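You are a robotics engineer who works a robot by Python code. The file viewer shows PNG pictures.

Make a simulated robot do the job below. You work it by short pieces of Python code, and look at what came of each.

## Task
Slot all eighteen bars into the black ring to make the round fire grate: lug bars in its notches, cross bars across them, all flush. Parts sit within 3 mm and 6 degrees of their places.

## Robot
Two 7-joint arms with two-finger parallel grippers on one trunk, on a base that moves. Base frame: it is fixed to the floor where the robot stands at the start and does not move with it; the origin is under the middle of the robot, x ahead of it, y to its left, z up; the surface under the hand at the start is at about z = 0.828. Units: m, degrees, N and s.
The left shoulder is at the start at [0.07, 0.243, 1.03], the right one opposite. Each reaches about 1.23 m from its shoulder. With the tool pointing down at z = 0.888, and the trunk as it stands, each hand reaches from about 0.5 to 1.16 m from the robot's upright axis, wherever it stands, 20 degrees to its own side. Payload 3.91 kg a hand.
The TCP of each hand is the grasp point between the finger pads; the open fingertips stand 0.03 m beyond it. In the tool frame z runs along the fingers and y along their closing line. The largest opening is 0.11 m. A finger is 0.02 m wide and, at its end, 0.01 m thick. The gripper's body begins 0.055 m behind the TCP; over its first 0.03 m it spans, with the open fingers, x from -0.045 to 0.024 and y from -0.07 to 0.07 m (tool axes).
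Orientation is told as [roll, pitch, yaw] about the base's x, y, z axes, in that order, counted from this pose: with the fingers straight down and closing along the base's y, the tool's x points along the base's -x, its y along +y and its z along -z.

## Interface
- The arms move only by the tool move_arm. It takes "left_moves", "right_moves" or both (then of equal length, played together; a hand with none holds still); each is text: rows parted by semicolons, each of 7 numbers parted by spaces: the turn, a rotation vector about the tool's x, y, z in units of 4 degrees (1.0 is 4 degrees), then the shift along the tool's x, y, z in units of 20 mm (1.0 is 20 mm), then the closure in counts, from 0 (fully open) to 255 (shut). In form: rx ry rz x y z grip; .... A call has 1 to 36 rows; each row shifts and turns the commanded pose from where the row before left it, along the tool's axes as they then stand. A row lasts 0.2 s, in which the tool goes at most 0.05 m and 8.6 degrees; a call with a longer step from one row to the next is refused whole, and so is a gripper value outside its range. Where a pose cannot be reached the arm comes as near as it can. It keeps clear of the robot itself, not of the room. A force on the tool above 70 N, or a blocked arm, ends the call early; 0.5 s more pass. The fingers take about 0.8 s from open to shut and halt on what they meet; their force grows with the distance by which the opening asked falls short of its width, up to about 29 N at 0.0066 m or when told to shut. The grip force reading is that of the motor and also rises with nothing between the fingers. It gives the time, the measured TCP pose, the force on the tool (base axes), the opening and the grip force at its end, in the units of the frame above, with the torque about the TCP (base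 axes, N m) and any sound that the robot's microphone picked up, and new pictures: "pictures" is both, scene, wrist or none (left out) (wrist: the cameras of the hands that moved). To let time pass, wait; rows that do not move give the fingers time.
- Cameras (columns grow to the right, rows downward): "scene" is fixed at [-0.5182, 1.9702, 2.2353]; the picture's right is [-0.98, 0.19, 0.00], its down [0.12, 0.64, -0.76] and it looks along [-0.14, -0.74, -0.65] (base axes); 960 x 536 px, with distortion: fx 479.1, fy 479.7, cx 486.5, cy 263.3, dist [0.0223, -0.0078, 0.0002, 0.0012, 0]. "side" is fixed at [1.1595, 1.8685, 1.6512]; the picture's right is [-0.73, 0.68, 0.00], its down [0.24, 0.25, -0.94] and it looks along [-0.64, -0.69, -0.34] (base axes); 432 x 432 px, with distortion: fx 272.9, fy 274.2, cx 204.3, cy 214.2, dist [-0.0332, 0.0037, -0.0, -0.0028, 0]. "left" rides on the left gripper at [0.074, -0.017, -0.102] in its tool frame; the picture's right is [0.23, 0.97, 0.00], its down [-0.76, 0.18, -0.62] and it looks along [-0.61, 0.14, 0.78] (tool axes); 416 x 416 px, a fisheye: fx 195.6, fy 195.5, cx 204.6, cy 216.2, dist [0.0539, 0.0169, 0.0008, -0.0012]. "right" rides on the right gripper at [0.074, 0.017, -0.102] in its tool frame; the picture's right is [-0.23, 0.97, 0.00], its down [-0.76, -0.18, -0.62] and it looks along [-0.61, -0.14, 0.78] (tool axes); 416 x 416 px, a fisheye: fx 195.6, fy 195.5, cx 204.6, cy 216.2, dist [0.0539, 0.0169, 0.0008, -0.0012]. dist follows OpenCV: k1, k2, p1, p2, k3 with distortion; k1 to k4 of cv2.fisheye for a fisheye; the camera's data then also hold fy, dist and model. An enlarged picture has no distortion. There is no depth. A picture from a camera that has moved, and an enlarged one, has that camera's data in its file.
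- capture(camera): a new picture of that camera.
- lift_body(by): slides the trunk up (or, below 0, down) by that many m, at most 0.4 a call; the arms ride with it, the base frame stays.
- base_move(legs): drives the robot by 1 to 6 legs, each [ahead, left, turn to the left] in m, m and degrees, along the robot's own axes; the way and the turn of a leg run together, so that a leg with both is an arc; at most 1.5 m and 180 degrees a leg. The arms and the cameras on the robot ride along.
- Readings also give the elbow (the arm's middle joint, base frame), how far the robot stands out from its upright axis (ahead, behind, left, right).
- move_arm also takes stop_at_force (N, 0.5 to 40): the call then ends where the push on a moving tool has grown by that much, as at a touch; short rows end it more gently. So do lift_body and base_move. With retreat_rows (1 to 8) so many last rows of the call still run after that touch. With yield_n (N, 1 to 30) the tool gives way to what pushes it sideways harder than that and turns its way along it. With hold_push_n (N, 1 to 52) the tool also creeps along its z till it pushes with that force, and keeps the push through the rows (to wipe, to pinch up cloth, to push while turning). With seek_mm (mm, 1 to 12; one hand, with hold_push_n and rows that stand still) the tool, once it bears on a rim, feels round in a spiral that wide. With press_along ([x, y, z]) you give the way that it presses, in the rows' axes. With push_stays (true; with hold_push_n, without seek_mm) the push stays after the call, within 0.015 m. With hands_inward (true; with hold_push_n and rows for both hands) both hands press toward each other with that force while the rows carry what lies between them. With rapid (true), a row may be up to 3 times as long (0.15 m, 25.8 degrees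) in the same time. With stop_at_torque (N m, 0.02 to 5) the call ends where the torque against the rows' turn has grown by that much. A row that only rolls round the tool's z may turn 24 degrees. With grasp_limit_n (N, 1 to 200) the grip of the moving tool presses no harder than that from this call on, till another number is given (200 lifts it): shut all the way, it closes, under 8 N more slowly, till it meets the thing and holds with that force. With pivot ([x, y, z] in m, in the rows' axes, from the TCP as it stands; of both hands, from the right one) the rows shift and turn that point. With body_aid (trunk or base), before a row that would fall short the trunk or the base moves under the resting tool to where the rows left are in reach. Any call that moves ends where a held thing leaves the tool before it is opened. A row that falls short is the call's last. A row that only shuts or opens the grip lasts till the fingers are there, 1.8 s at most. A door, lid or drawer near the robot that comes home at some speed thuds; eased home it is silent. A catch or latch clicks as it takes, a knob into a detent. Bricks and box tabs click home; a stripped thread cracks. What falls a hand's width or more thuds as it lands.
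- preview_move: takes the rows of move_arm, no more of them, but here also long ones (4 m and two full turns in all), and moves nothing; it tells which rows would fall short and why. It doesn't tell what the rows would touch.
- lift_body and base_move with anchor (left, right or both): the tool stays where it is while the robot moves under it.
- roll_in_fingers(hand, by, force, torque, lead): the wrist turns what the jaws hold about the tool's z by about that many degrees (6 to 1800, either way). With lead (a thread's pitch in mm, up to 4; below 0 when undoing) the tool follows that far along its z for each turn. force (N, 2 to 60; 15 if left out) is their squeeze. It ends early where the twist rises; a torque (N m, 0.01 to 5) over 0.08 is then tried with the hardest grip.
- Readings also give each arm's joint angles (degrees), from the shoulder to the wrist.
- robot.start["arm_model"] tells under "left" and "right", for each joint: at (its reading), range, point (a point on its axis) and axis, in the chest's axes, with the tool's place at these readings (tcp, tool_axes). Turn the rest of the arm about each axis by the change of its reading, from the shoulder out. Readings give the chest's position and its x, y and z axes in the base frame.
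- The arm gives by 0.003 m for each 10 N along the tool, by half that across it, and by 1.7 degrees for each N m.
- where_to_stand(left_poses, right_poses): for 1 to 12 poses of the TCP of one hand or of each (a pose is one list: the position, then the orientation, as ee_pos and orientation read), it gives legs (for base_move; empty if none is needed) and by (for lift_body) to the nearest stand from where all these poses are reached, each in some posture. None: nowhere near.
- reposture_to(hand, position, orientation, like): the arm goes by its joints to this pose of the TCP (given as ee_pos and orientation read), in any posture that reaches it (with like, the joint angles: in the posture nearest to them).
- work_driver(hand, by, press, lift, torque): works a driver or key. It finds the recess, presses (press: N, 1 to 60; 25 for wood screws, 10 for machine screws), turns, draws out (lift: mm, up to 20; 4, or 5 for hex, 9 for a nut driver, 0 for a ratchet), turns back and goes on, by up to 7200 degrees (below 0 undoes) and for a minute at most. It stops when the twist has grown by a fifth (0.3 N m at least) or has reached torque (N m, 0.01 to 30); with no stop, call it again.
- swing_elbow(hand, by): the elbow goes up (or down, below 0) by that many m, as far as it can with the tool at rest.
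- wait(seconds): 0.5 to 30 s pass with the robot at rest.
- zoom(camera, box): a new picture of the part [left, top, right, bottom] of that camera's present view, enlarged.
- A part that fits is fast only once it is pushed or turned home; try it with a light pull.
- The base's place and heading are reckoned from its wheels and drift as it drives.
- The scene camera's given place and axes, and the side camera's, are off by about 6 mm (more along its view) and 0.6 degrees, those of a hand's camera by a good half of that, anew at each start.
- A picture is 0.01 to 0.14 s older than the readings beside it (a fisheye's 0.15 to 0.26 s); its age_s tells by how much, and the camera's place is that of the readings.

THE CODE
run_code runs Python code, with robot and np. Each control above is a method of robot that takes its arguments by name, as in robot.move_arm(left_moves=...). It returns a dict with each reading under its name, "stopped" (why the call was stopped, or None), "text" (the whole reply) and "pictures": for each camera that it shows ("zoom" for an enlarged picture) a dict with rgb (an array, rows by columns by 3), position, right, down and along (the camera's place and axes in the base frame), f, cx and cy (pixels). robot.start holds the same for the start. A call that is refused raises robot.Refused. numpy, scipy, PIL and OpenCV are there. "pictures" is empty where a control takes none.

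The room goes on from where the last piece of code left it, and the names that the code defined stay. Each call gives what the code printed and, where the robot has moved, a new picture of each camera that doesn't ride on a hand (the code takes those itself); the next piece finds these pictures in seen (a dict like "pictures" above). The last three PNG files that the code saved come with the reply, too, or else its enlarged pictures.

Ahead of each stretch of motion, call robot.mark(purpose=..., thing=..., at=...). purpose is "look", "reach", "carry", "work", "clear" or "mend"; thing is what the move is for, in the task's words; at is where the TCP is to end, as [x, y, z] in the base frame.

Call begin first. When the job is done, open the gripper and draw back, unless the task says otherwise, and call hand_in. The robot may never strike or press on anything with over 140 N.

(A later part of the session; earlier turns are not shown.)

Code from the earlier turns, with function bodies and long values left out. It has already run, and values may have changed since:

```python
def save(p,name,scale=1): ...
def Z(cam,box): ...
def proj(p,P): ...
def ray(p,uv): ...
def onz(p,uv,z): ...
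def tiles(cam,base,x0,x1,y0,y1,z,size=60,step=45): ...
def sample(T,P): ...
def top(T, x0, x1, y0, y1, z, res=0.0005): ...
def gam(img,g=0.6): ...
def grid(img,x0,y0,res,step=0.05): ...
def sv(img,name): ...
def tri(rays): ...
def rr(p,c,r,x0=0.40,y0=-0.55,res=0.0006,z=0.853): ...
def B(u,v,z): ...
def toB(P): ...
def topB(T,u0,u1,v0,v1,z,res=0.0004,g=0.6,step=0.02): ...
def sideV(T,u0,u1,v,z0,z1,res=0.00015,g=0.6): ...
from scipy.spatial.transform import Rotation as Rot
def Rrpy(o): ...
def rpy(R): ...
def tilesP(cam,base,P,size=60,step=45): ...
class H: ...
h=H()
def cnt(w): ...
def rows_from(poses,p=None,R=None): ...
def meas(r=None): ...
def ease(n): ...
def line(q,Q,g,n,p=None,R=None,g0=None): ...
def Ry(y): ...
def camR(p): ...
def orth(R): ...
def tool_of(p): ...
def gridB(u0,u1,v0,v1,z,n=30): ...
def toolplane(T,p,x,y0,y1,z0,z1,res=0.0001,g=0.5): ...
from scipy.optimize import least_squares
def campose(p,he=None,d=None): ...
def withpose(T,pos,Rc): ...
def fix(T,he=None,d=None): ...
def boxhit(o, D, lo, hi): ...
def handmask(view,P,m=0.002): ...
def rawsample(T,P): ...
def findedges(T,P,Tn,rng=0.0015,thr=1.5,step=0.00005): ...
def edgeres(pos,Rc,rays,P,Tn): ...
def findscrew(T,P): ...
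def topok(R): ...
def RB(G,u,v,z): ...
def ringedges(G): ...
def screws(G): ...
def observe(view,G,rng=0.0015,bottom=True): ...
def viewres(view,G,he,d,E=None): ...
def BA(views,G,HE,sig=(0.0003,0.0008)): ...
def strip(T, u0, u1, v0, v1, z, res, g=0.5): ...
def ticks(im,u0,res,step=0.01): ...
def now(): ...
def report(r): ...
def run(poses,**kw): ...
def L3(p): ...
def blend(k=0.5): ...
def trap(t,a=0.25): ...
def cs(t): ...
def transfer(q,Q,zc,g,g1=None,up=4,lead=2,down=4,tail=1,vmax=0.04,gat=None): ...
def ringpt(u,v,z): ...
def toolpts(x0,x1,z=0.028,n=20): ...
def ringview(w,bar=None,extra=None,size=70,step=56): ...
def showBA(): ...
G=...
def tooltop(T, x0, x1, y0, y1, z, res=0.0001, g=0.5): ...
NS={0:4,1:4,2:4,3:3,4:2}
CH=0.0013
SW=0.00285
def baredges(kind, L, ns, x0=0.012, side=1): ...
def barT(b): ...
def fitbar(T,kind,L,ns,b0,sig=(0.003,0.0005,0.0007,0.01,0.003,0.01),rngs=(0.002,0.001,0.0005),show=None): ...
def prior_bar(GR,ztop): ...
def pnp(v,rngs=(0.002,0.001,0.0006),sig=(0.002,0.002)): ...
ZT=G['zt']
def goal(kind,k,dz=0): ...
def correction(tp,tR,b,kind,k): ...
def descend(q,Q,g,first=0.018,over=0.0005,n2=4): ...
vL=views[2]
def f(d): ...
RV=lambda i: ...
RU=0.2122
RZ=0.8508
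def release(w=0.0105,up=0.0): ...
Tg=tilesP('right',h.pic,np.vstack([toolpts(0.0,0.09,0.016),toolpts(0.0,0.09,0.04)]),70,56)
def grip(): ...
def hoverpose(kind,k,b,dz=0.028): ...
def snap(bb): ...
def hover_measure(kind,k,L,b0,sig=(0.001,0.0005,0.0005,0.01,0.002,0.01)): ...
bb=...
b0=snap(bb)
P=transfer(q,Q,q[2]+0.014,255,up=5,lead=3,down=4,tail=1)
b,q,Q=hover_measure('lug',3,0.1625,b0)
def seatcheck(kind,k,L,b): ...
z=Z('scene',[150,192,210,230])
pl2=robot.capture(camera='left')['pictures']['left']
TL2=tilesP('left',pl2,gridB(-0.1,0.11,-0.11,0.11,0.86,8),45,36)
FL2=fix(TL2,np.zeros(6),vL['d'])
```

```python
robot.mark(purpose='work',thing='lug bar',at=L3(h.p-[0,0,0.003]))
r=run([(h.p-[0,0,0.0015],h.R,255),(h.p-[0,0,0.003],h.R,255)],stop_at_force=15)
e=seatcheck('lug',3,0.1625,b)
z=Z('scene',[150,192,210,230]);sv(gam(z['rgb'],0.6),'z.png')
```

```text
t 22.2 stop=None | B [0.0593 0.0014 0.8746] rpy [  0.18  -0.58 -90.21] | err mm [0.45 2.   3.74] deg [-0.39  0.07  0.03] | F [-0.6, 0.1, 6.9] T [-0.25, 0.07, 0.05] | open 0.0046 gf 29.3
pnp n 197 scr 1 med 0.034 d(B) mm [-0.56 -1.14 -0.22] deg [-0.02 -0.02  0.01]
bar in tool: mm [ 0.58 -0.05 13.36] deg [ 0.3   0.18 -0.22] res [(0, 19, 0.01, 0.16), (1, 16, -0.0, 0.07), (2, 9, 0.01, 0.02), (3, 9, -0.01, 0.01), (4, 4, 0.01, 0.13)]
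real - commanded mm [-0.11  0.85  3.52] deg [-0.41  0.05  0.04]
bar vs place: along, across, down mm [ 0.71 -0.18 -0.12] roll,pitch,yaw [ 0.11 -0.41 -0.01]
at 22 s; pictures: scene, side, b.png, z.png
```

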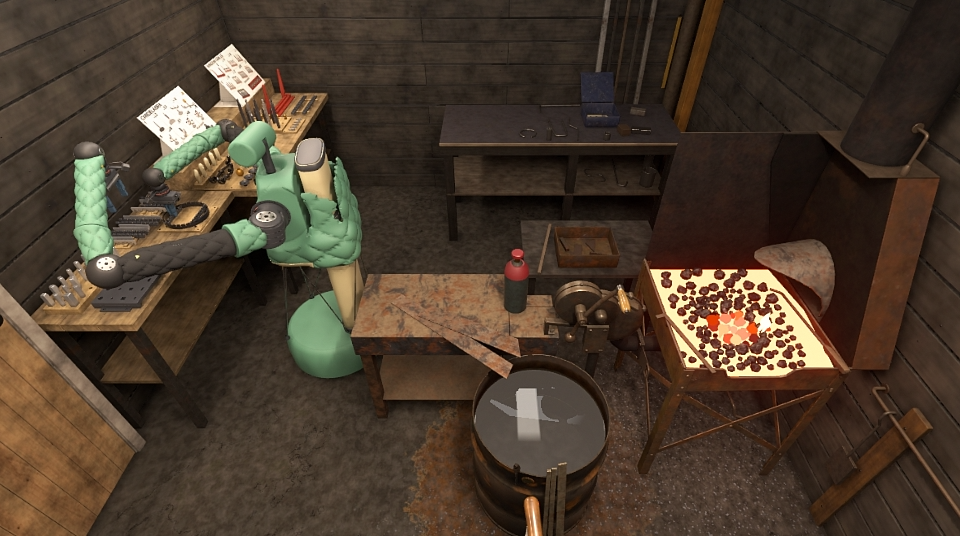

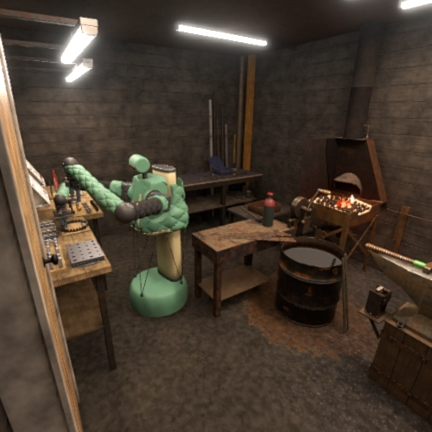

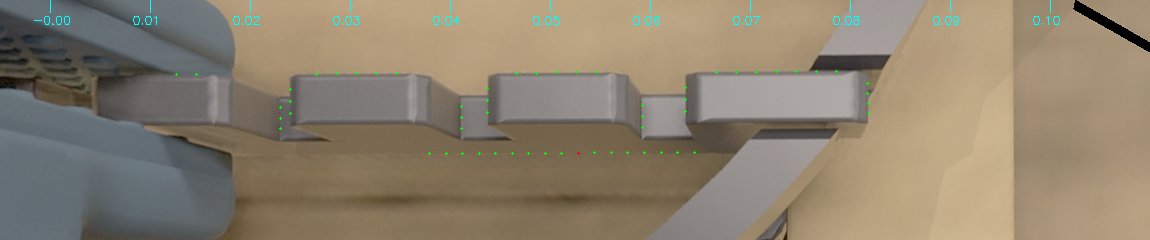

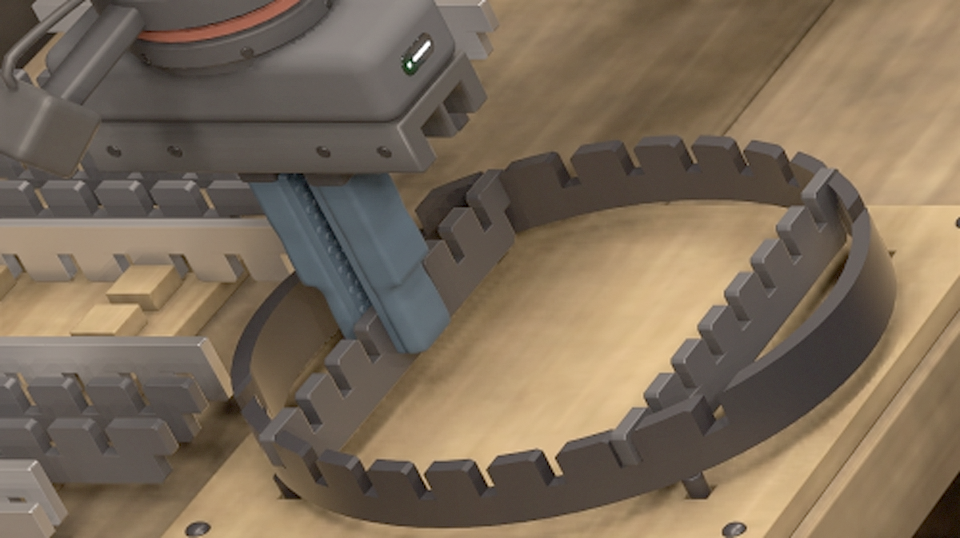

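```python
robot.mark(purpose='clear',thing='lug bar',at=L3(h.p+[0,0,0.035]))
pu=h.p+[0,0,0.003]
r=run([(pu,h.R,255),(pu,h.R,255),(pu,h.R,cnt(0.0105))])
def rackpose(i,z0,dv=0,dz=0): return B(RU,RV(i)+dv,RZ+z0+dz),Ry(0)
q,Q=rackpose(15,0.0165,dz=0.018)
P=transfer(q,Q,0.910,h.g,cnt(0.014),up=4,lead=3,down=5,tail=1,gat=4)
print(len(P),robot.preview_move(right_moves=rows_from(P))['text'])
robot.mark(purpose='reach',thing='lug bar',at=L3(q-[0,0,0.018]))
r=run(P); print(r['right_joint angles'],r['right_elbow'])
def rackmeasure(kind,L,ns,z0,rngs=(0.0025,0.0012,0.0005),sz=0.004):
    Tg=tilesP('right',h.pic,np.vstack([toolpts(0.0,L/2+0.005,z0),toolpts(0.0,L/2+0.005,z0+0.024)]),70,56); h.Tg=Tg
    b0=prior_bar((h.mp,h.mR),0); b0[2]=z0
    return fitbar(Tg,kind,L,ns,b0,sig=(0.003,0.003,sz,0.003,0.002,0.01),rngs=rngs,show='b.png')
bb=rackmeasure('lug',0.1855,4,0.0345)
save(h.pic,'r.png',2)
```

```text
t 23.5 stop=None | B [0.0592 0.0017 0.8744] rpy [ 9.000e-02 -2.700e-01 -9.023e+01] | err mm [0.31 2.26 0.56] deg [-0.07  0.09  0.  ] | F [0.1, -0.8, -0.1] T [-0.01, -0.02, 0.05] | open 0.0108 gf 0.0
19 every row is in reach
t 28.3 stop=None | B [0.2133 0.1579 0.8858] rpy [-0.4  -0.28  0.05] | err mm [1.06 2.13 0.48] deg [-0.45 -0.19  0.05] | F [-0.8, 0.3, 0.3] T [-0.02, 0.02, 0.01] | open 0.0136 gf 0.0
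[94.9, 35.3, -90.9, 96.1, -86.7, 91.5, -108.3] [0.5319, -0.5261, 1.0714]
bar in tool: mm [ 0.24 -2.33 34.77] deg [0.11 0.25 0.05] res [(0, 19, -0.02, 0.07), (1, 23, 0.01, 0.17), (2, 9, 0.11, 0.11), (3, 9, -0.03, 0.01), (4, 4, 0.01, 0.0)]
at 28 s; pictures: scene, side, b.png, r.png
```

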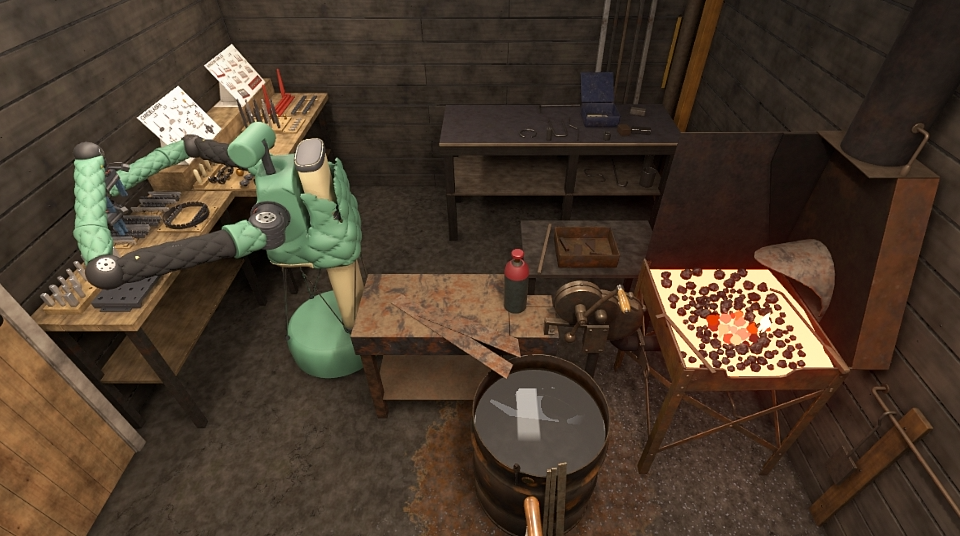

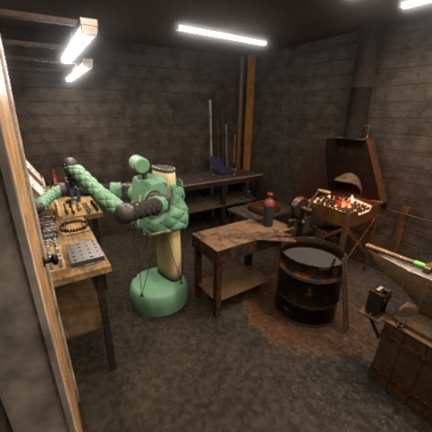

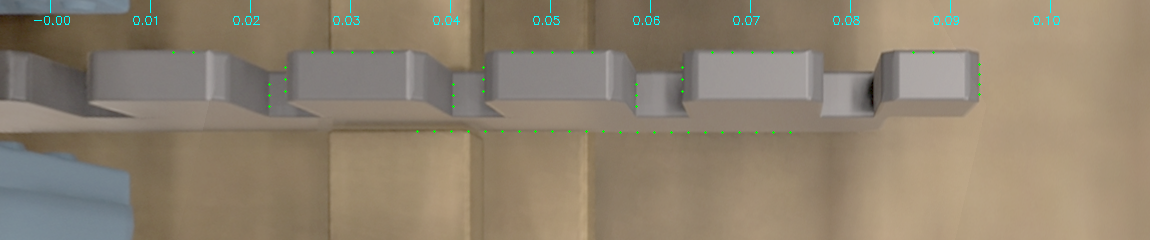

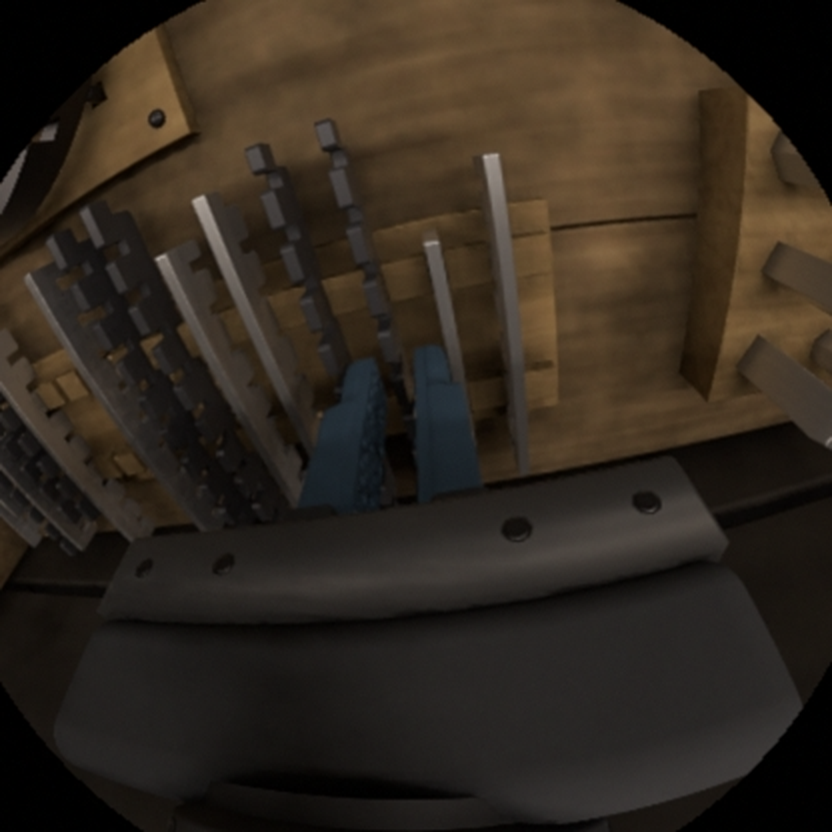

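```python
r=robot.wait(seconds=0.6); report(r)
bb=rackmeasure('lug',0.1855,4,0.0345)
pl2=robot.capture(camera='left')['pictures']['left']
TL2=tilesP('left',pl2,gridB(-0.1,0.11,-0.11,0.11,0.86,8),45,36)
def leftview(T):
    v=dict(T=T,w=0.11,cam='left',he=np.zeros(6),d=vL['d'].copy()); E=ringedges(G)
    for rng in (0.003,0.0015,0.0008):
        observe(v,G,rng)
        def f(d):
            r_=viewres(v,G,v['he'],d,E); return np.r_[np.sign(r_)*np.sqrt(np.log1p(r_**2)),(d-vL['d'])[:3]/0.002,(d-vL['d'])[3:]/0.002]
        v['d']=least_squares(f,v['d'],x_scale=0.001).x
    return fix(T,v['he'],v['d'])
def marks(im,u0,v0,res):
    for k in range(-4,5):
        for s in (-1,1):
            c=int(round((G['cv']+k*0.02+s*SW-v0)/res)); im[::6,c]=(255,0,0)
    return im
FL2=leftview(TL2)
sv(marks(topB(FL2,-0.11,0.11,-0.11,0.11,ZT-CH,0.00018,0.5),-0.11,-0.11,0.00018),'ring.png')
```

```text
t 28.9 stop=None | B [0.2133 0.158  0.8857] rpy [-0.41 -0.27  0.05] | err mm [1.13 2.23 0.37] deg [-0.45 -0.19  0.04] | F [0.4, 0.4, -0.3] T [-0.02, 0.03, 0.01] | open 0.0136 gf 0.1
bar in tool: mm [ 0.23 -1.16 34.93] deg [0.1  0.23 0.03] res [(0, 19, -0.0, 0.06), (1, 23, 0.01, 0.18), (2, 9, 0.1, 0.12), (3, 9, -0.04, 0.01), (4, 4, 0.01, 0.0)]
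at 29 s; pictures: scene, side, b.png, ring.png
```

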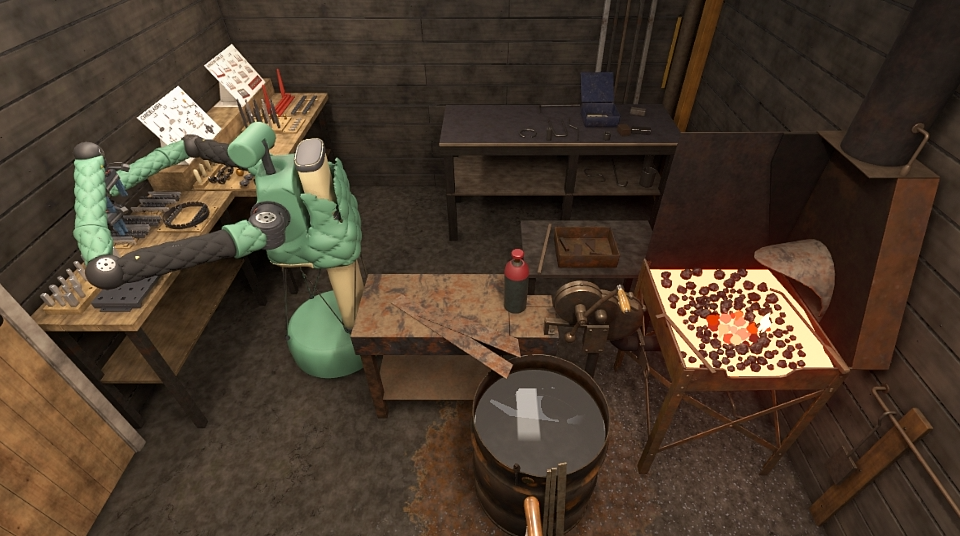

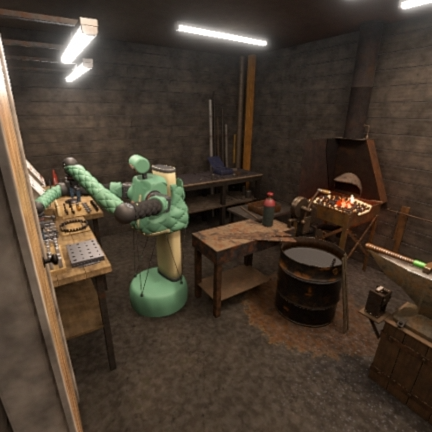

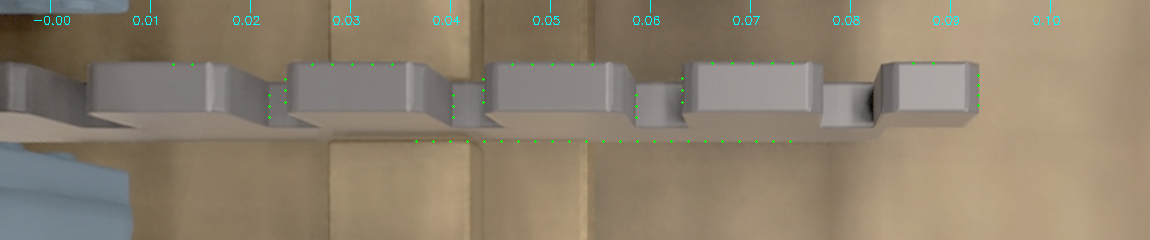

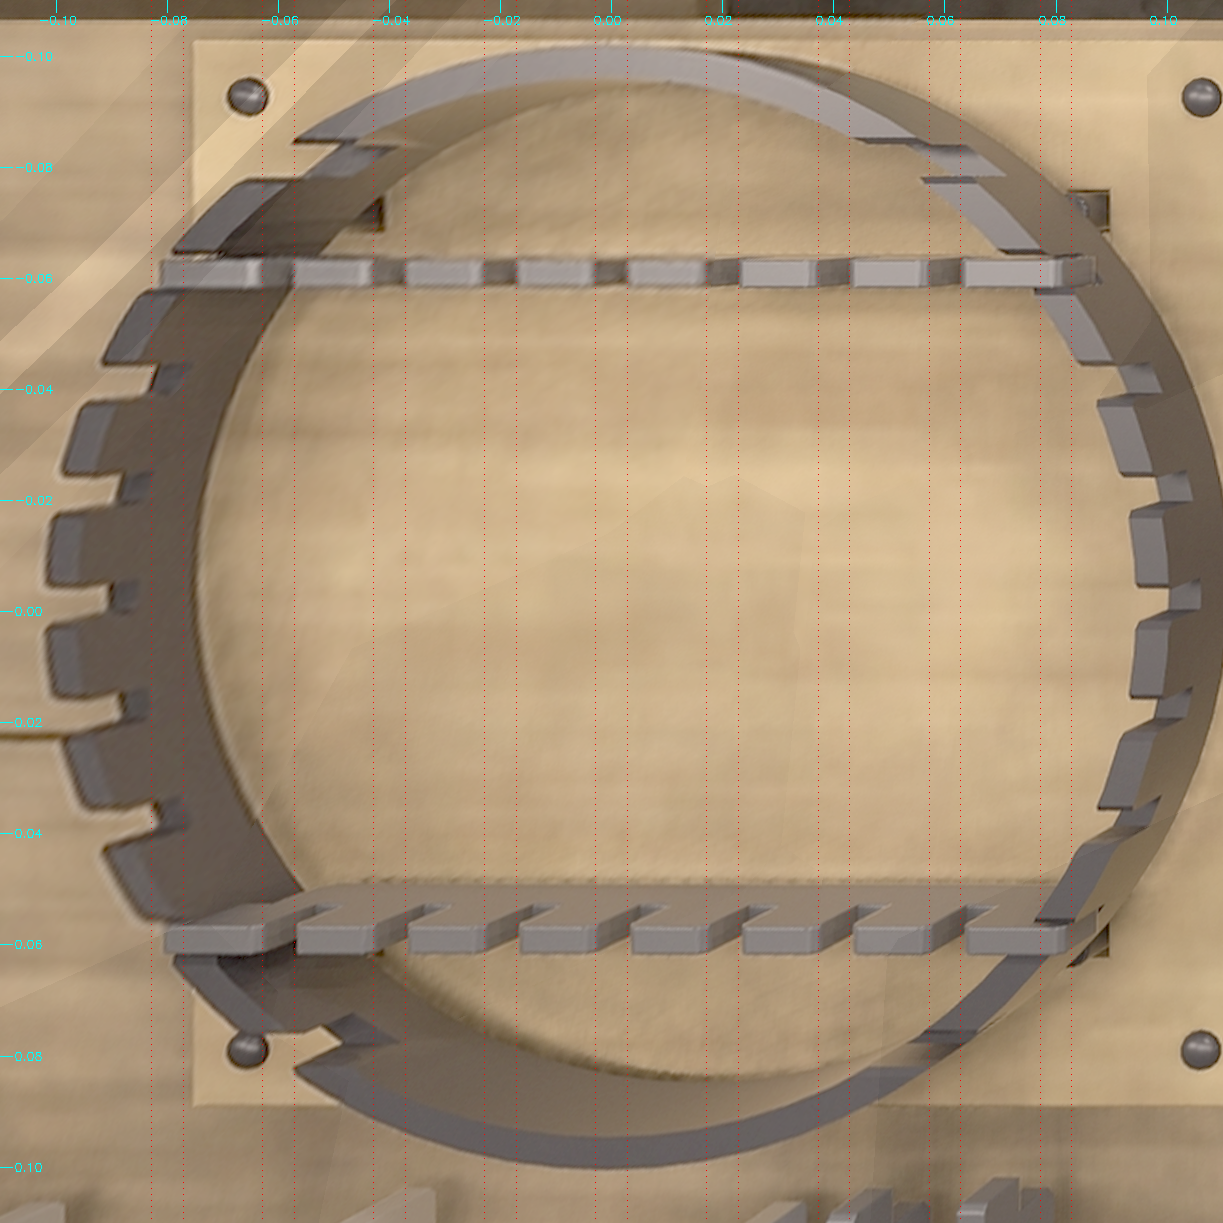

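```python
for i in range(2):
    r=robot.wait(seconds=0.5); report(r)
    bb=rackmeasure('lug',0.1855,4,0.0345)
```

```text
t 29.4 stop=None | B [0.2133 0.158  0.8857] rpy [-0.41 -0.27  0.05] | err mm [1.13 2.23 0.37] deg [-0.45 -0.19  0.05] | F [-0.2, 0.0, -0.5] T [0.0, 0.02, 0.04] | open 0.0136 gf 0.0
bar in tool: mm [ 0.2  -1.15 34.94] deg [0.1  0.23 0.02] res [(0, 19, -0.02, 0.07), (1, 23, 0.01, 0.18), (2, 9, 0.1, 0.11), (3, 9, -0.04, 0.01), (4, 4, 0.01, 0.0)]
t 29.9 stop=None | B [0.2133 0.158  0.8857] rpy [-0.41 -0.27  0.05] | err mm [1.13 2.23 0.37] deg [-0.45 -0.19  0.05] | F [-0.4, -0.6, 0.2] T [0.0, -0.02, 0.01] | open 0.0136 gf 0.0
bar in tool: mm [ 0.2  -1.17 34.95] deg [0.1  0.23 0.03] res [(0, 19, -0.01, 0.06), (1, 23, 0.01, 0.18), (2, 9, 0.1, 0.11), (3, 9, -0.04, 0.01), (4, 4, 0.01, 0.0)]
at 30 s; pictures: scene, side, b.png
```

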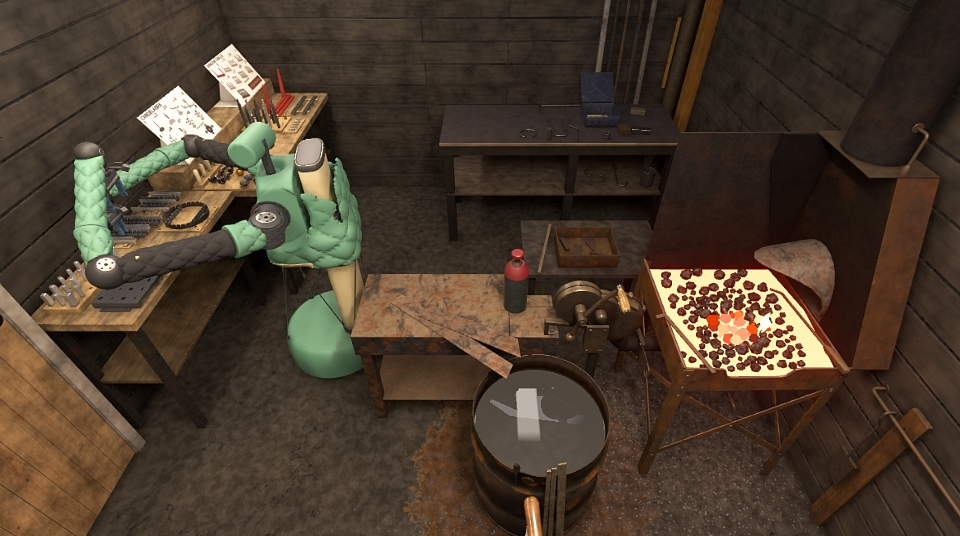

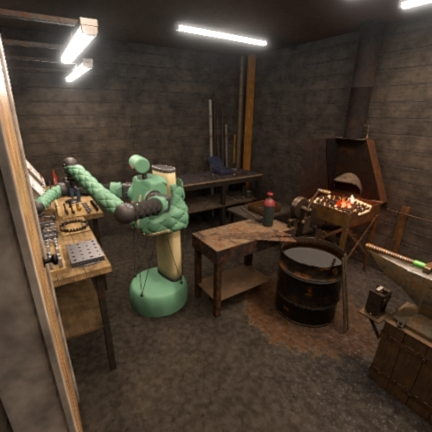

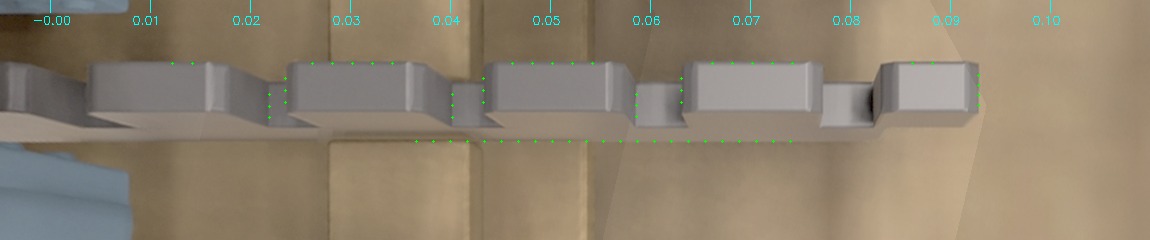

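```python
def still(P,n=2): return P+[P[-1]]*n
def take(bb,z0,w=0.014,n=3):
    # real pose of the hand from the bar's known place in the rack: shift so that the bar sits at (0,0,z0)
    d=h.mR@np.array([bb[0],bb[1],bb[2]-z0]); h.R=h.mR.copy()
    q=h.p+d; Q=Ry(0)
    P=line(q,Q,cnt(w),n)
    r=run(P+[(q,Q,255)])
    assert 0.0035<r['right_opening']<0.0062,'grip?'
    b0=prior_bar((h.mp,h.mR),0); b0[2]=z0; b0[3]=0.004; b0[5]=-0.002
    return b0
def carry(kind,k,b0,dz=0.028):
    q,Q=hoverpose(kind,k,b0,dz)
    zc=ZT+b0[2]+0.024+0.014
    P=transfer(q,Q,max(zc,q[2]),255,up=5,lead=3,down=4,tail=0)
    print(robot.preview_move(right_moves=rows_from(P))['text'])
    robot.mark(purpose='carry',thing=kind+' bar',at=L3(q-[0,0,dz]))
    return run(still(P))
b0=take(bb,0.0165)
h.p=B(RU,RV(15),RZ+0.0165)
r=carry('lug',2,b0)
b,q,Q=hover_measure('lug',2,0.1855,b0)
b2=fitbar(h.v['T'],'lug',0.1855,4,b,sig=(0.003,0.0005,0.003,0.01,0.03,0.01),rngs=(0.001,0.0005))
```

```text
t 31.3 stop=None | B [0.2129 0.1557 0.8681] rpy [0.01 0.49 0.08] | err mm [0.81 1.23 1.21] deg [0.1  0.48 0.08] | F [-0.5, 0.7, 0.1] T [0.01, 0.02, -0.02] | open 0.0048 gf 29.1
every row is in reach
t 36.0 stop=None | B [ 3.880e-02 -8.000e-04  9.042e-01] rpy [-2.000e-02  5.000e-01 -9.008e+01] | err mm [-0.04 -0.64 -1.22] deg [0.06 0.25 0.03] | F [0.1, -0.6, -1.8] T [0.03, 0.01, 0.0] | open 0.0049 gf 28.8
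pnp n 223 scr 2 med 0.034 d(B) mm [-0.13 -1.95  0.36] deg [ 0.01 -0.05 -0.03]
bar in tool: mm [ 0.39 -0.   16.41] deg [ 0.25 -0.52 -0.18] res [(0, 19, 0.01, 0.13), (1, 23, 0.0, 0.01), (2, 9, 0.04, 0.02), (3, 9, -0.04, 0.02), (4, 4, -0.0, 0.0)]
real - commanded mm [-0.17 -2.59 -0.87] deg [0.07 0.19 0.  ]
bar vs place: along, across, down mm [ -2.19  -0.23 -27.22] roll,pitch,yaw [ 0.22 -0.   -0.07]
bar in tool: mm [ 0.43  0.03 16.23] deg [ 0.24 -0.81 -0.23] res [(0, 19, 0.01, 0.13), (1, 23, -0.0, 0.01), (2, 9, 0.02, 0.03), (3, 9, -0.01, 0.01), (4, 4, 0.02, 0.0)]
at 36 s; pictures: scene, side, b.png
```

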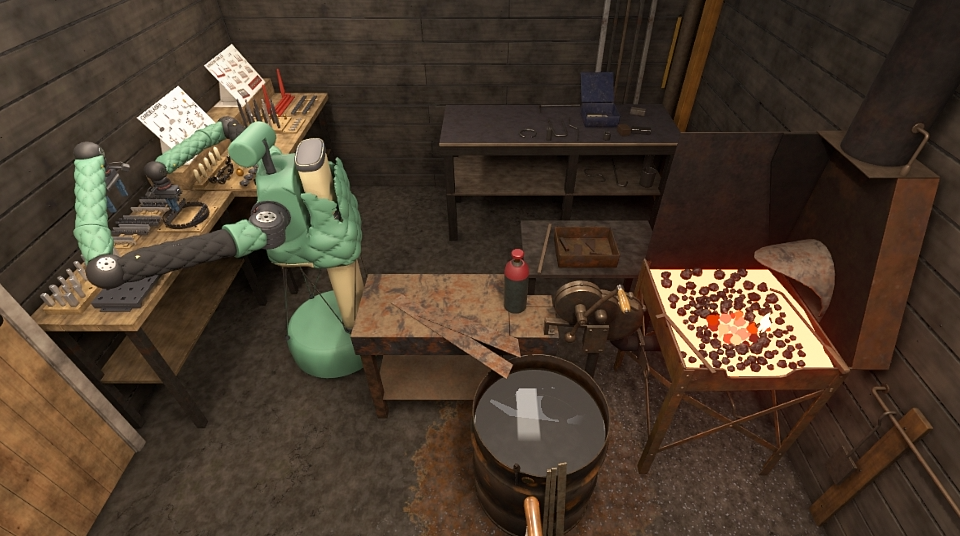

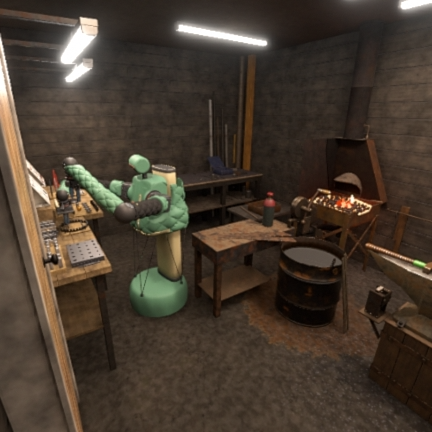

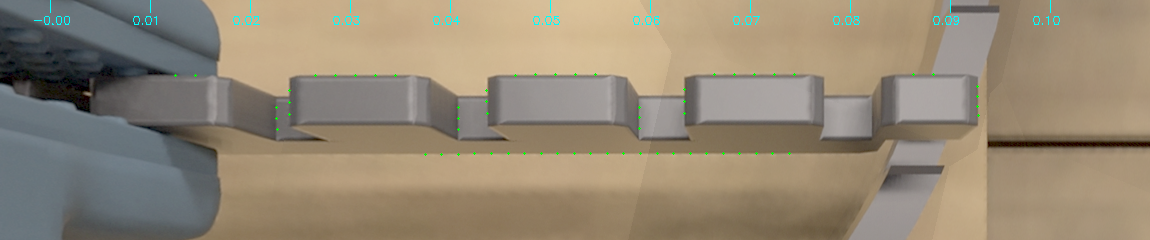

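```python
r=robot.wait(seconds=0.5); report(r)
b,q,Q=hover_measure('lug',2,0.1855,b0)
```

```text
t 36.5 stop=None | B [ 3.880e-02 -7.000e-04  9.042e-01] rpy [-4.000e-02  5.100e-01 -9.006e+01] | err mm [ 0.12  1.97 -0.37] deg [0.01 0.06 0.04] | F [-1.1, 0.4, -1.4] T [0.03, -0.02, 0.01] | open 0.0049 gf 29.3
pnp n 223 scr 2 med 0.036 d(B) mm [-0.95 -0.81  0.3 ] deg [ 0.01 -0.06 -0.04]
bar in tool: mm [ 0.36 -0.   16.5 ] deg [ 0.22 -0.53 -0.21] res [(0, 19, 0.01, 0.1), (1, 23, 0.0, 0.01), (2, 9, 0.03, 0.02), (3, 9, -0.02, 0.03), (4, 4, -0.02, 0.0)]
real - commanded mm [-0.83  1.16 -0.07] deg [0.01 0.   0.01]
bar vs place: along, across, down mm [ -1.05  -1.07 -27.07] roll,pitch,yaw [ 0.2 -0.  -0.1]
at 37 s; pictures: scene, side, b.png
```

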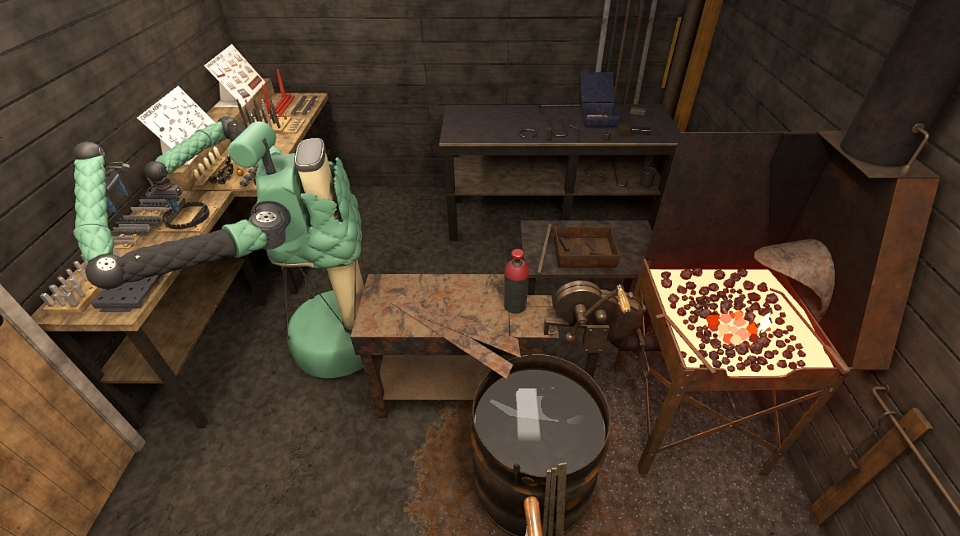

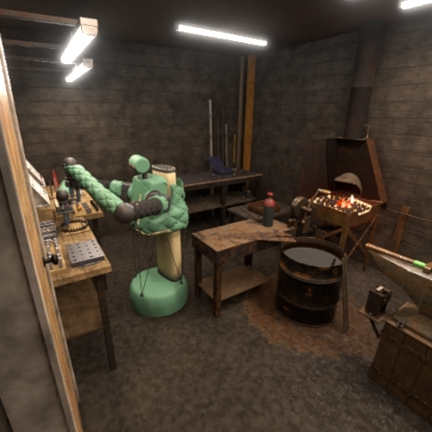

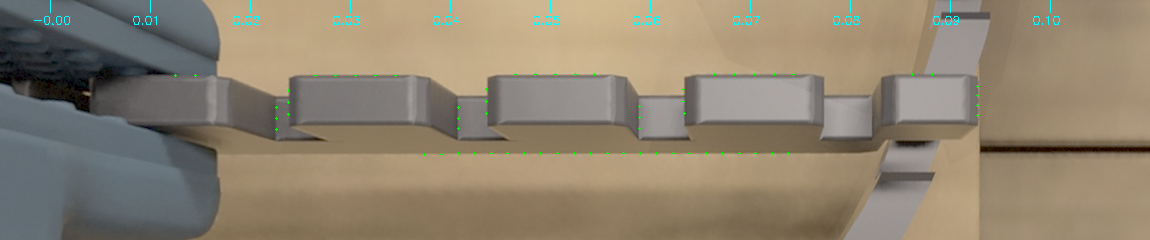

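```python
r=robot.wait(seconds=0.5); report(r)
b,q,Q=hover_measure('lug',2,0.1855,b0)
r=run(descend(q,Q,255,over=0.0012),stop_at_force=10)
e=seatcheck('lug',2,0.1855,b)
r=robot.wait(seconds=0.5); report(r)
e=seatcheck('lug',2,0.1855,b)
```

```text
t 37.0 stop=None | B [ 3.880e-02 -8.000e-04  9.042e-01] rpy [-4.000e-02  5.100e-01 -9.006e+01] | err mm [ 0.96  0.8  -0.29] deg [-0.01  0.06  0.04] | F [-0.3, 0.4, -1.6] T [0.01, 0.02, 0.0] | open 0.0049 gf 29.2
pnp n 223 scr 2 med 0.037 d(B) mm [-0.95 -0.78  0.28] deg [ 0.01 -0.06 -0.04]
bar in tool: mm [ 0.36 -0.   16.49] deg [ 0.21 -0.53 -0.21] res [(0, 19, 0.01, 0.1), (1, 23, 0.0, 0.01), (2, 9, 0.03, 0.02), (3, 9, -0.02, 0.03), (4, 4, -0.02, 0.0)]
real - commanded mm [ 0.01  0.02 -0.01] deg [-0.  0.  0.]
bar vs place: along, across, down mm [ -1.04  -1.06 -27.06] roll,pitch,yaw [ 0.19 -0.   -0.1 ]
t 38.8 stop=None | B [0.041  0.0013 0.8779] rpy [-5.000e-02  5.100e-01 -8.991e+01] | err mm [2.14 1.83 1.68] deg [0.03 0.27 0.29] | F [-0.3, -0.3, -1.1] T [-0.09, 0.0, -0.01] | open 0.0049 gf 28.6
pnp n 202 scr 2 med 0.034 d(B) mm [-1.71 -1.13  1.52] deg [-0.02 -0.05 -0.08]
bar in tool: mm [ 0.4   0.   16.42] deg [ 0.04 -0.56 -0.19] res [(0, 19, 0.02, 0.13), (1, 23, 0.0, 0.01), (2, 9, 0.03, 0.02), (3, 9, -0.03, 0.03), (4, 4, -0.0, 0.0)]
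real - commanded mm [0.43 0.7  3.21] deg [0.01 0.21 0.21]
bar vs place: along, across, down mm [ 0.73  0.37 -2.08] roll,pitch,yaw [ 0.04 -0.06 -0.2 ]
t 39.3 stop=None | B [0.041  0.0013 0.8778] rpy [-5.000e-02  5.200e-01 -8.991e+01] | err mm [2.15 1.85 1.67] deg [0.04 0.26 0.29] | F [-0.2, 0.2, 0.3] T [0.2, 0.0, 0.04] | open 0.0049 gf 28.9
pnp n 202 scr 2 med 0.030 d(B) mm [-1.76 -1.11 -0.39] deg [-0.02 -0.05 -0.08]
bar in tool: mm [ 0.4   0.02 16.46] deg [-0.02 -0.57 -0.23] res [(0, 19, 0.01, 0.14), (1, 23, -0.0, 0.02), (2, 9, 0.04, 0.02), (3, 9, -0.02, 0.03), (4, 4, -0.01, 0.01)]
real - commanded mm [0.39 0.74 1.28] deg [0.02 0.21 0.21]
bar vs place: along, across, down mm [ 0.77  0.36 -0.11] roll,pitch,yaw [-0.03 -0.07 -0.23]
at 39 s; pictures: scene, side, b.png
```

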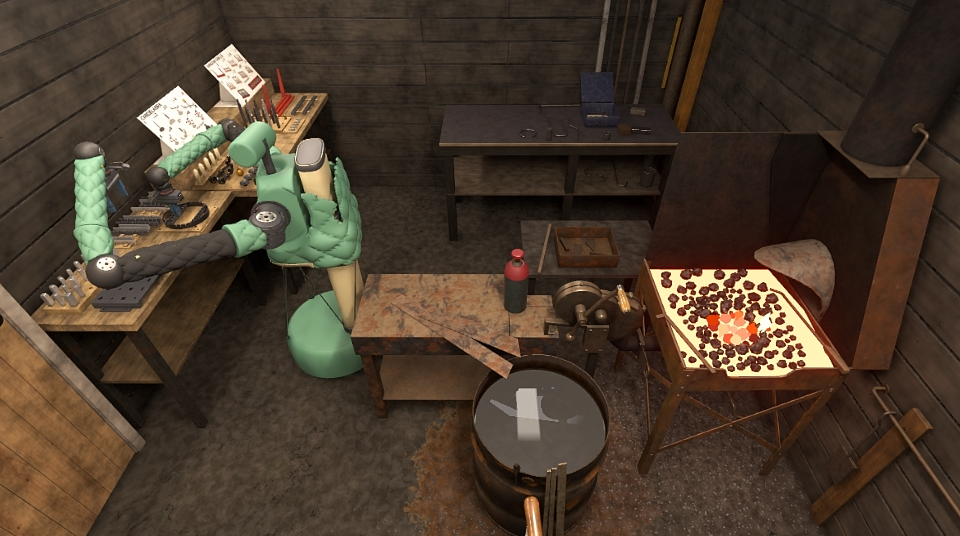

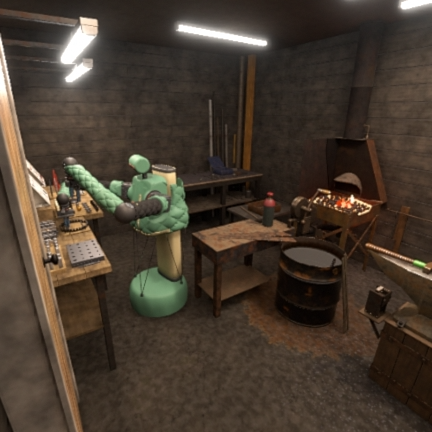

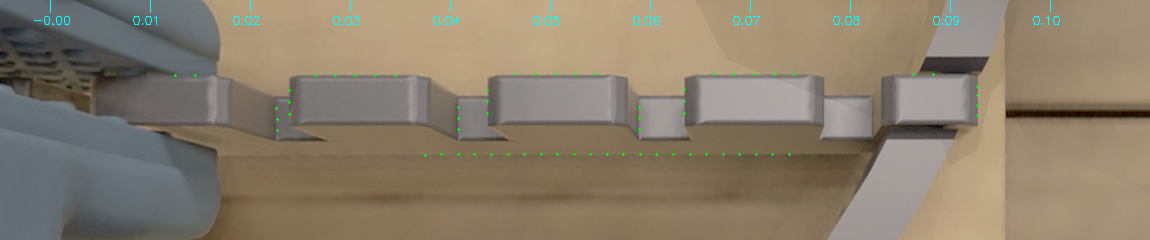

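```python
LUG={0:0.2020,1:0.1980,2:0.1855,3:0.1625,4:0.1233}
def settle(): r=robot.wait(seconds=0.5); h.last=r; report(r); return r
def take(bb,z0,w=0.014,n=3):
    d=h.mR@np.array([bb[0],bb[1],bb[2]-z0]); q=h.p+d; Q=h.R.copy()
    r=run(line(q,Q,cnt(w),n)+[(q,Q,255)])
    assert 0.0035<r['right_opening']<0.0062,'grip?'
    b0=prior_bar((h.mp,h.mR),0); b0[2]=z0; b0[3]=0.003; b0[5]=-0.003
    return b0
def carry(kind,k,b0,dz=0.028):
    q,Q=hoverpose(kind,k,b0,dz)
    zc=ZT+b0[2]+0.024+0.014
    P=transfer(q,Q,max(zc,q[2]),255,up=5,lead=3,down=4,tail=0)
    pv=robot.preview_move(right_moves=rows_from(P))['text']; assert pv=='every row is in reach',pv
    robot.mark(purpose='carry',thing=kind+' bar',at=L3(q-[0,0,dz]))
    r=run(P); return settle()
def letgo(kind):
    robot.mark(purpose='clear',thing=kind+' bar',at=L3(h.p+[0,0,0.03]))
    return run([(h.p.copy(),h.R.copy(),cnt(0.0105))])
def approach(kind,i,z0,dz=0.018):
    q,Q=rackpose(i,z0,dz=dz)
    P=transfer(q,Q,0.908,h.g,cnt(0.014),up=4,lead=2,down=5,tail=0,gat=4)
    pv=robot.preview_move(right_moves=rows_from(P))['text']; assert pv=='every row is in reach',pv
    robot.mark(purpose='reach',thing=kind+' bar',at=L3(q-[0,0,dz]))
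    run(P); settle()
def fetch_lug(i,k):
    approach('lug',i,0.0165); L=LUG[abs(k)]
    bb=rackmeasure('lug',L,NS[abs(k)],0.0345); h.im1=h.barim
    assert abs(bb[0])<0.003 and abs(bb[1])<0.003 and abs(bb[2]-0.0345)<0.004
    b0=take(bb,0.0165)
    carry('lug',k,b0)
    out=hover_measure('lug',k,L,b0); sv(np.vstack([h.im1,h.barim]),'b.png'); return out
letgo('lug')
b,q,Q=fetch_lug(14,-2)
```

```text
t 40.0 stop=None | B [0.0406 0.0011 0.8773] rpy [  0.36   0.53 -89.99] | err mm [1.72 1.59 1.13] deg [-0.03 -0.14  0.21] | F [0.3, 0.3, -0.9] T [0.0, 0.0, -0.01] | open 0.0109 gf 0.1
t 44.4 stop=None | B [0.2145 0.133  0.8865] rpy [ 0.28  0.1  -0.11] | err mm [2.26 1.22 1.19] deg [ 0.29  0.04 -0.11] | F [-0.4, -0.6, -0.4] T [0.01, -0.02, 0.01] | open 0.0137 gf 0.1
t 44.9 stop=None | B [0.2138 0.1314 0.8867] rpy [ 0.35  0.16 -0.14] | err mm [ 1.57 -0.43  1.4 ] deg [ 0.38  0.08 -0.14] | F [0.5, 0.3, -0.2] T [0.01, 0.02, 0.04] | open 0.0137 gf 0.0
bar in tool: mm [-0.09 -1.06 34.55] deg [ 0.31 -0.14 -0.27] res [(0, 19, -0.07, 0.12), (1, 23, 0.04, 0.17), (2, 9, -0.16, 0.13), (3, 5, 0.14, 0.07), (4, 4, 0.01, 0.0)]
t 46.3 stop=None | B [0.2122 0.1332 0.8686] rpy [ 0.4  -0.31 -0.04] | err mm [-0.06  2.3   1.34] deg [ 0.33 -0.38 -0.03] | F [0.0, -0.3, 0.4] T [0.0, 0.02, -0.02] | open 0.0048 gf 28.9
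t 50.5 stop=None | B [-3.970e-02 -1.000e-04  9.075e-01] rpy [ 6.000e-02 -2.600e-01 -8.994e+01] | err mm [ 1.4  -0.15  2.13] deg [0.06 0.11 0.23] | F [0.1, 0.3, -1.0] T [-0.01, -0.02, 0.0] | open 0.0049 gf 28.8
t 51.0 stop=None | B [-3.950e-02 -1.000e-04  9.074e-01] rpy [ 5.000e-02 -2.600e-01 -8.991e+01] | err mm [ 1.64 -0.21  2.03] deg [0.07 0.11 0.25] | F [0.7, 0.3, -1.1] T [0.02, -0.02, 0.02] | open 0.0049 gf 28.7
pnp n 211 scr 2 med 0.031 d(B) mm [-1.34 -0.81 -1.69] deg [ 0.02 -0.04 -0.03]
bar in tool: mm [ 0.69  0.21 17.7 ] deg [ 1.06  0.21 -0.06] res [(0, 19, -0.02, 0.09), (1, 23, 0.0, 0.02), (2, 9, 0.07, 0.03), (3, 9, -0.03, 0.02), (4, 4, -0.07, 0.0)]
real - commanded mm [ 0.3  -1.02  0.34] deg [0.09 0.07 0.22]
bar vs place: along, across, down mm [ -0.32   0.48 -27.14] roll,pitch,yaw [ 0.97 -0.02 -0.11]
at 51 s; pictures: scene, side, b.png
```

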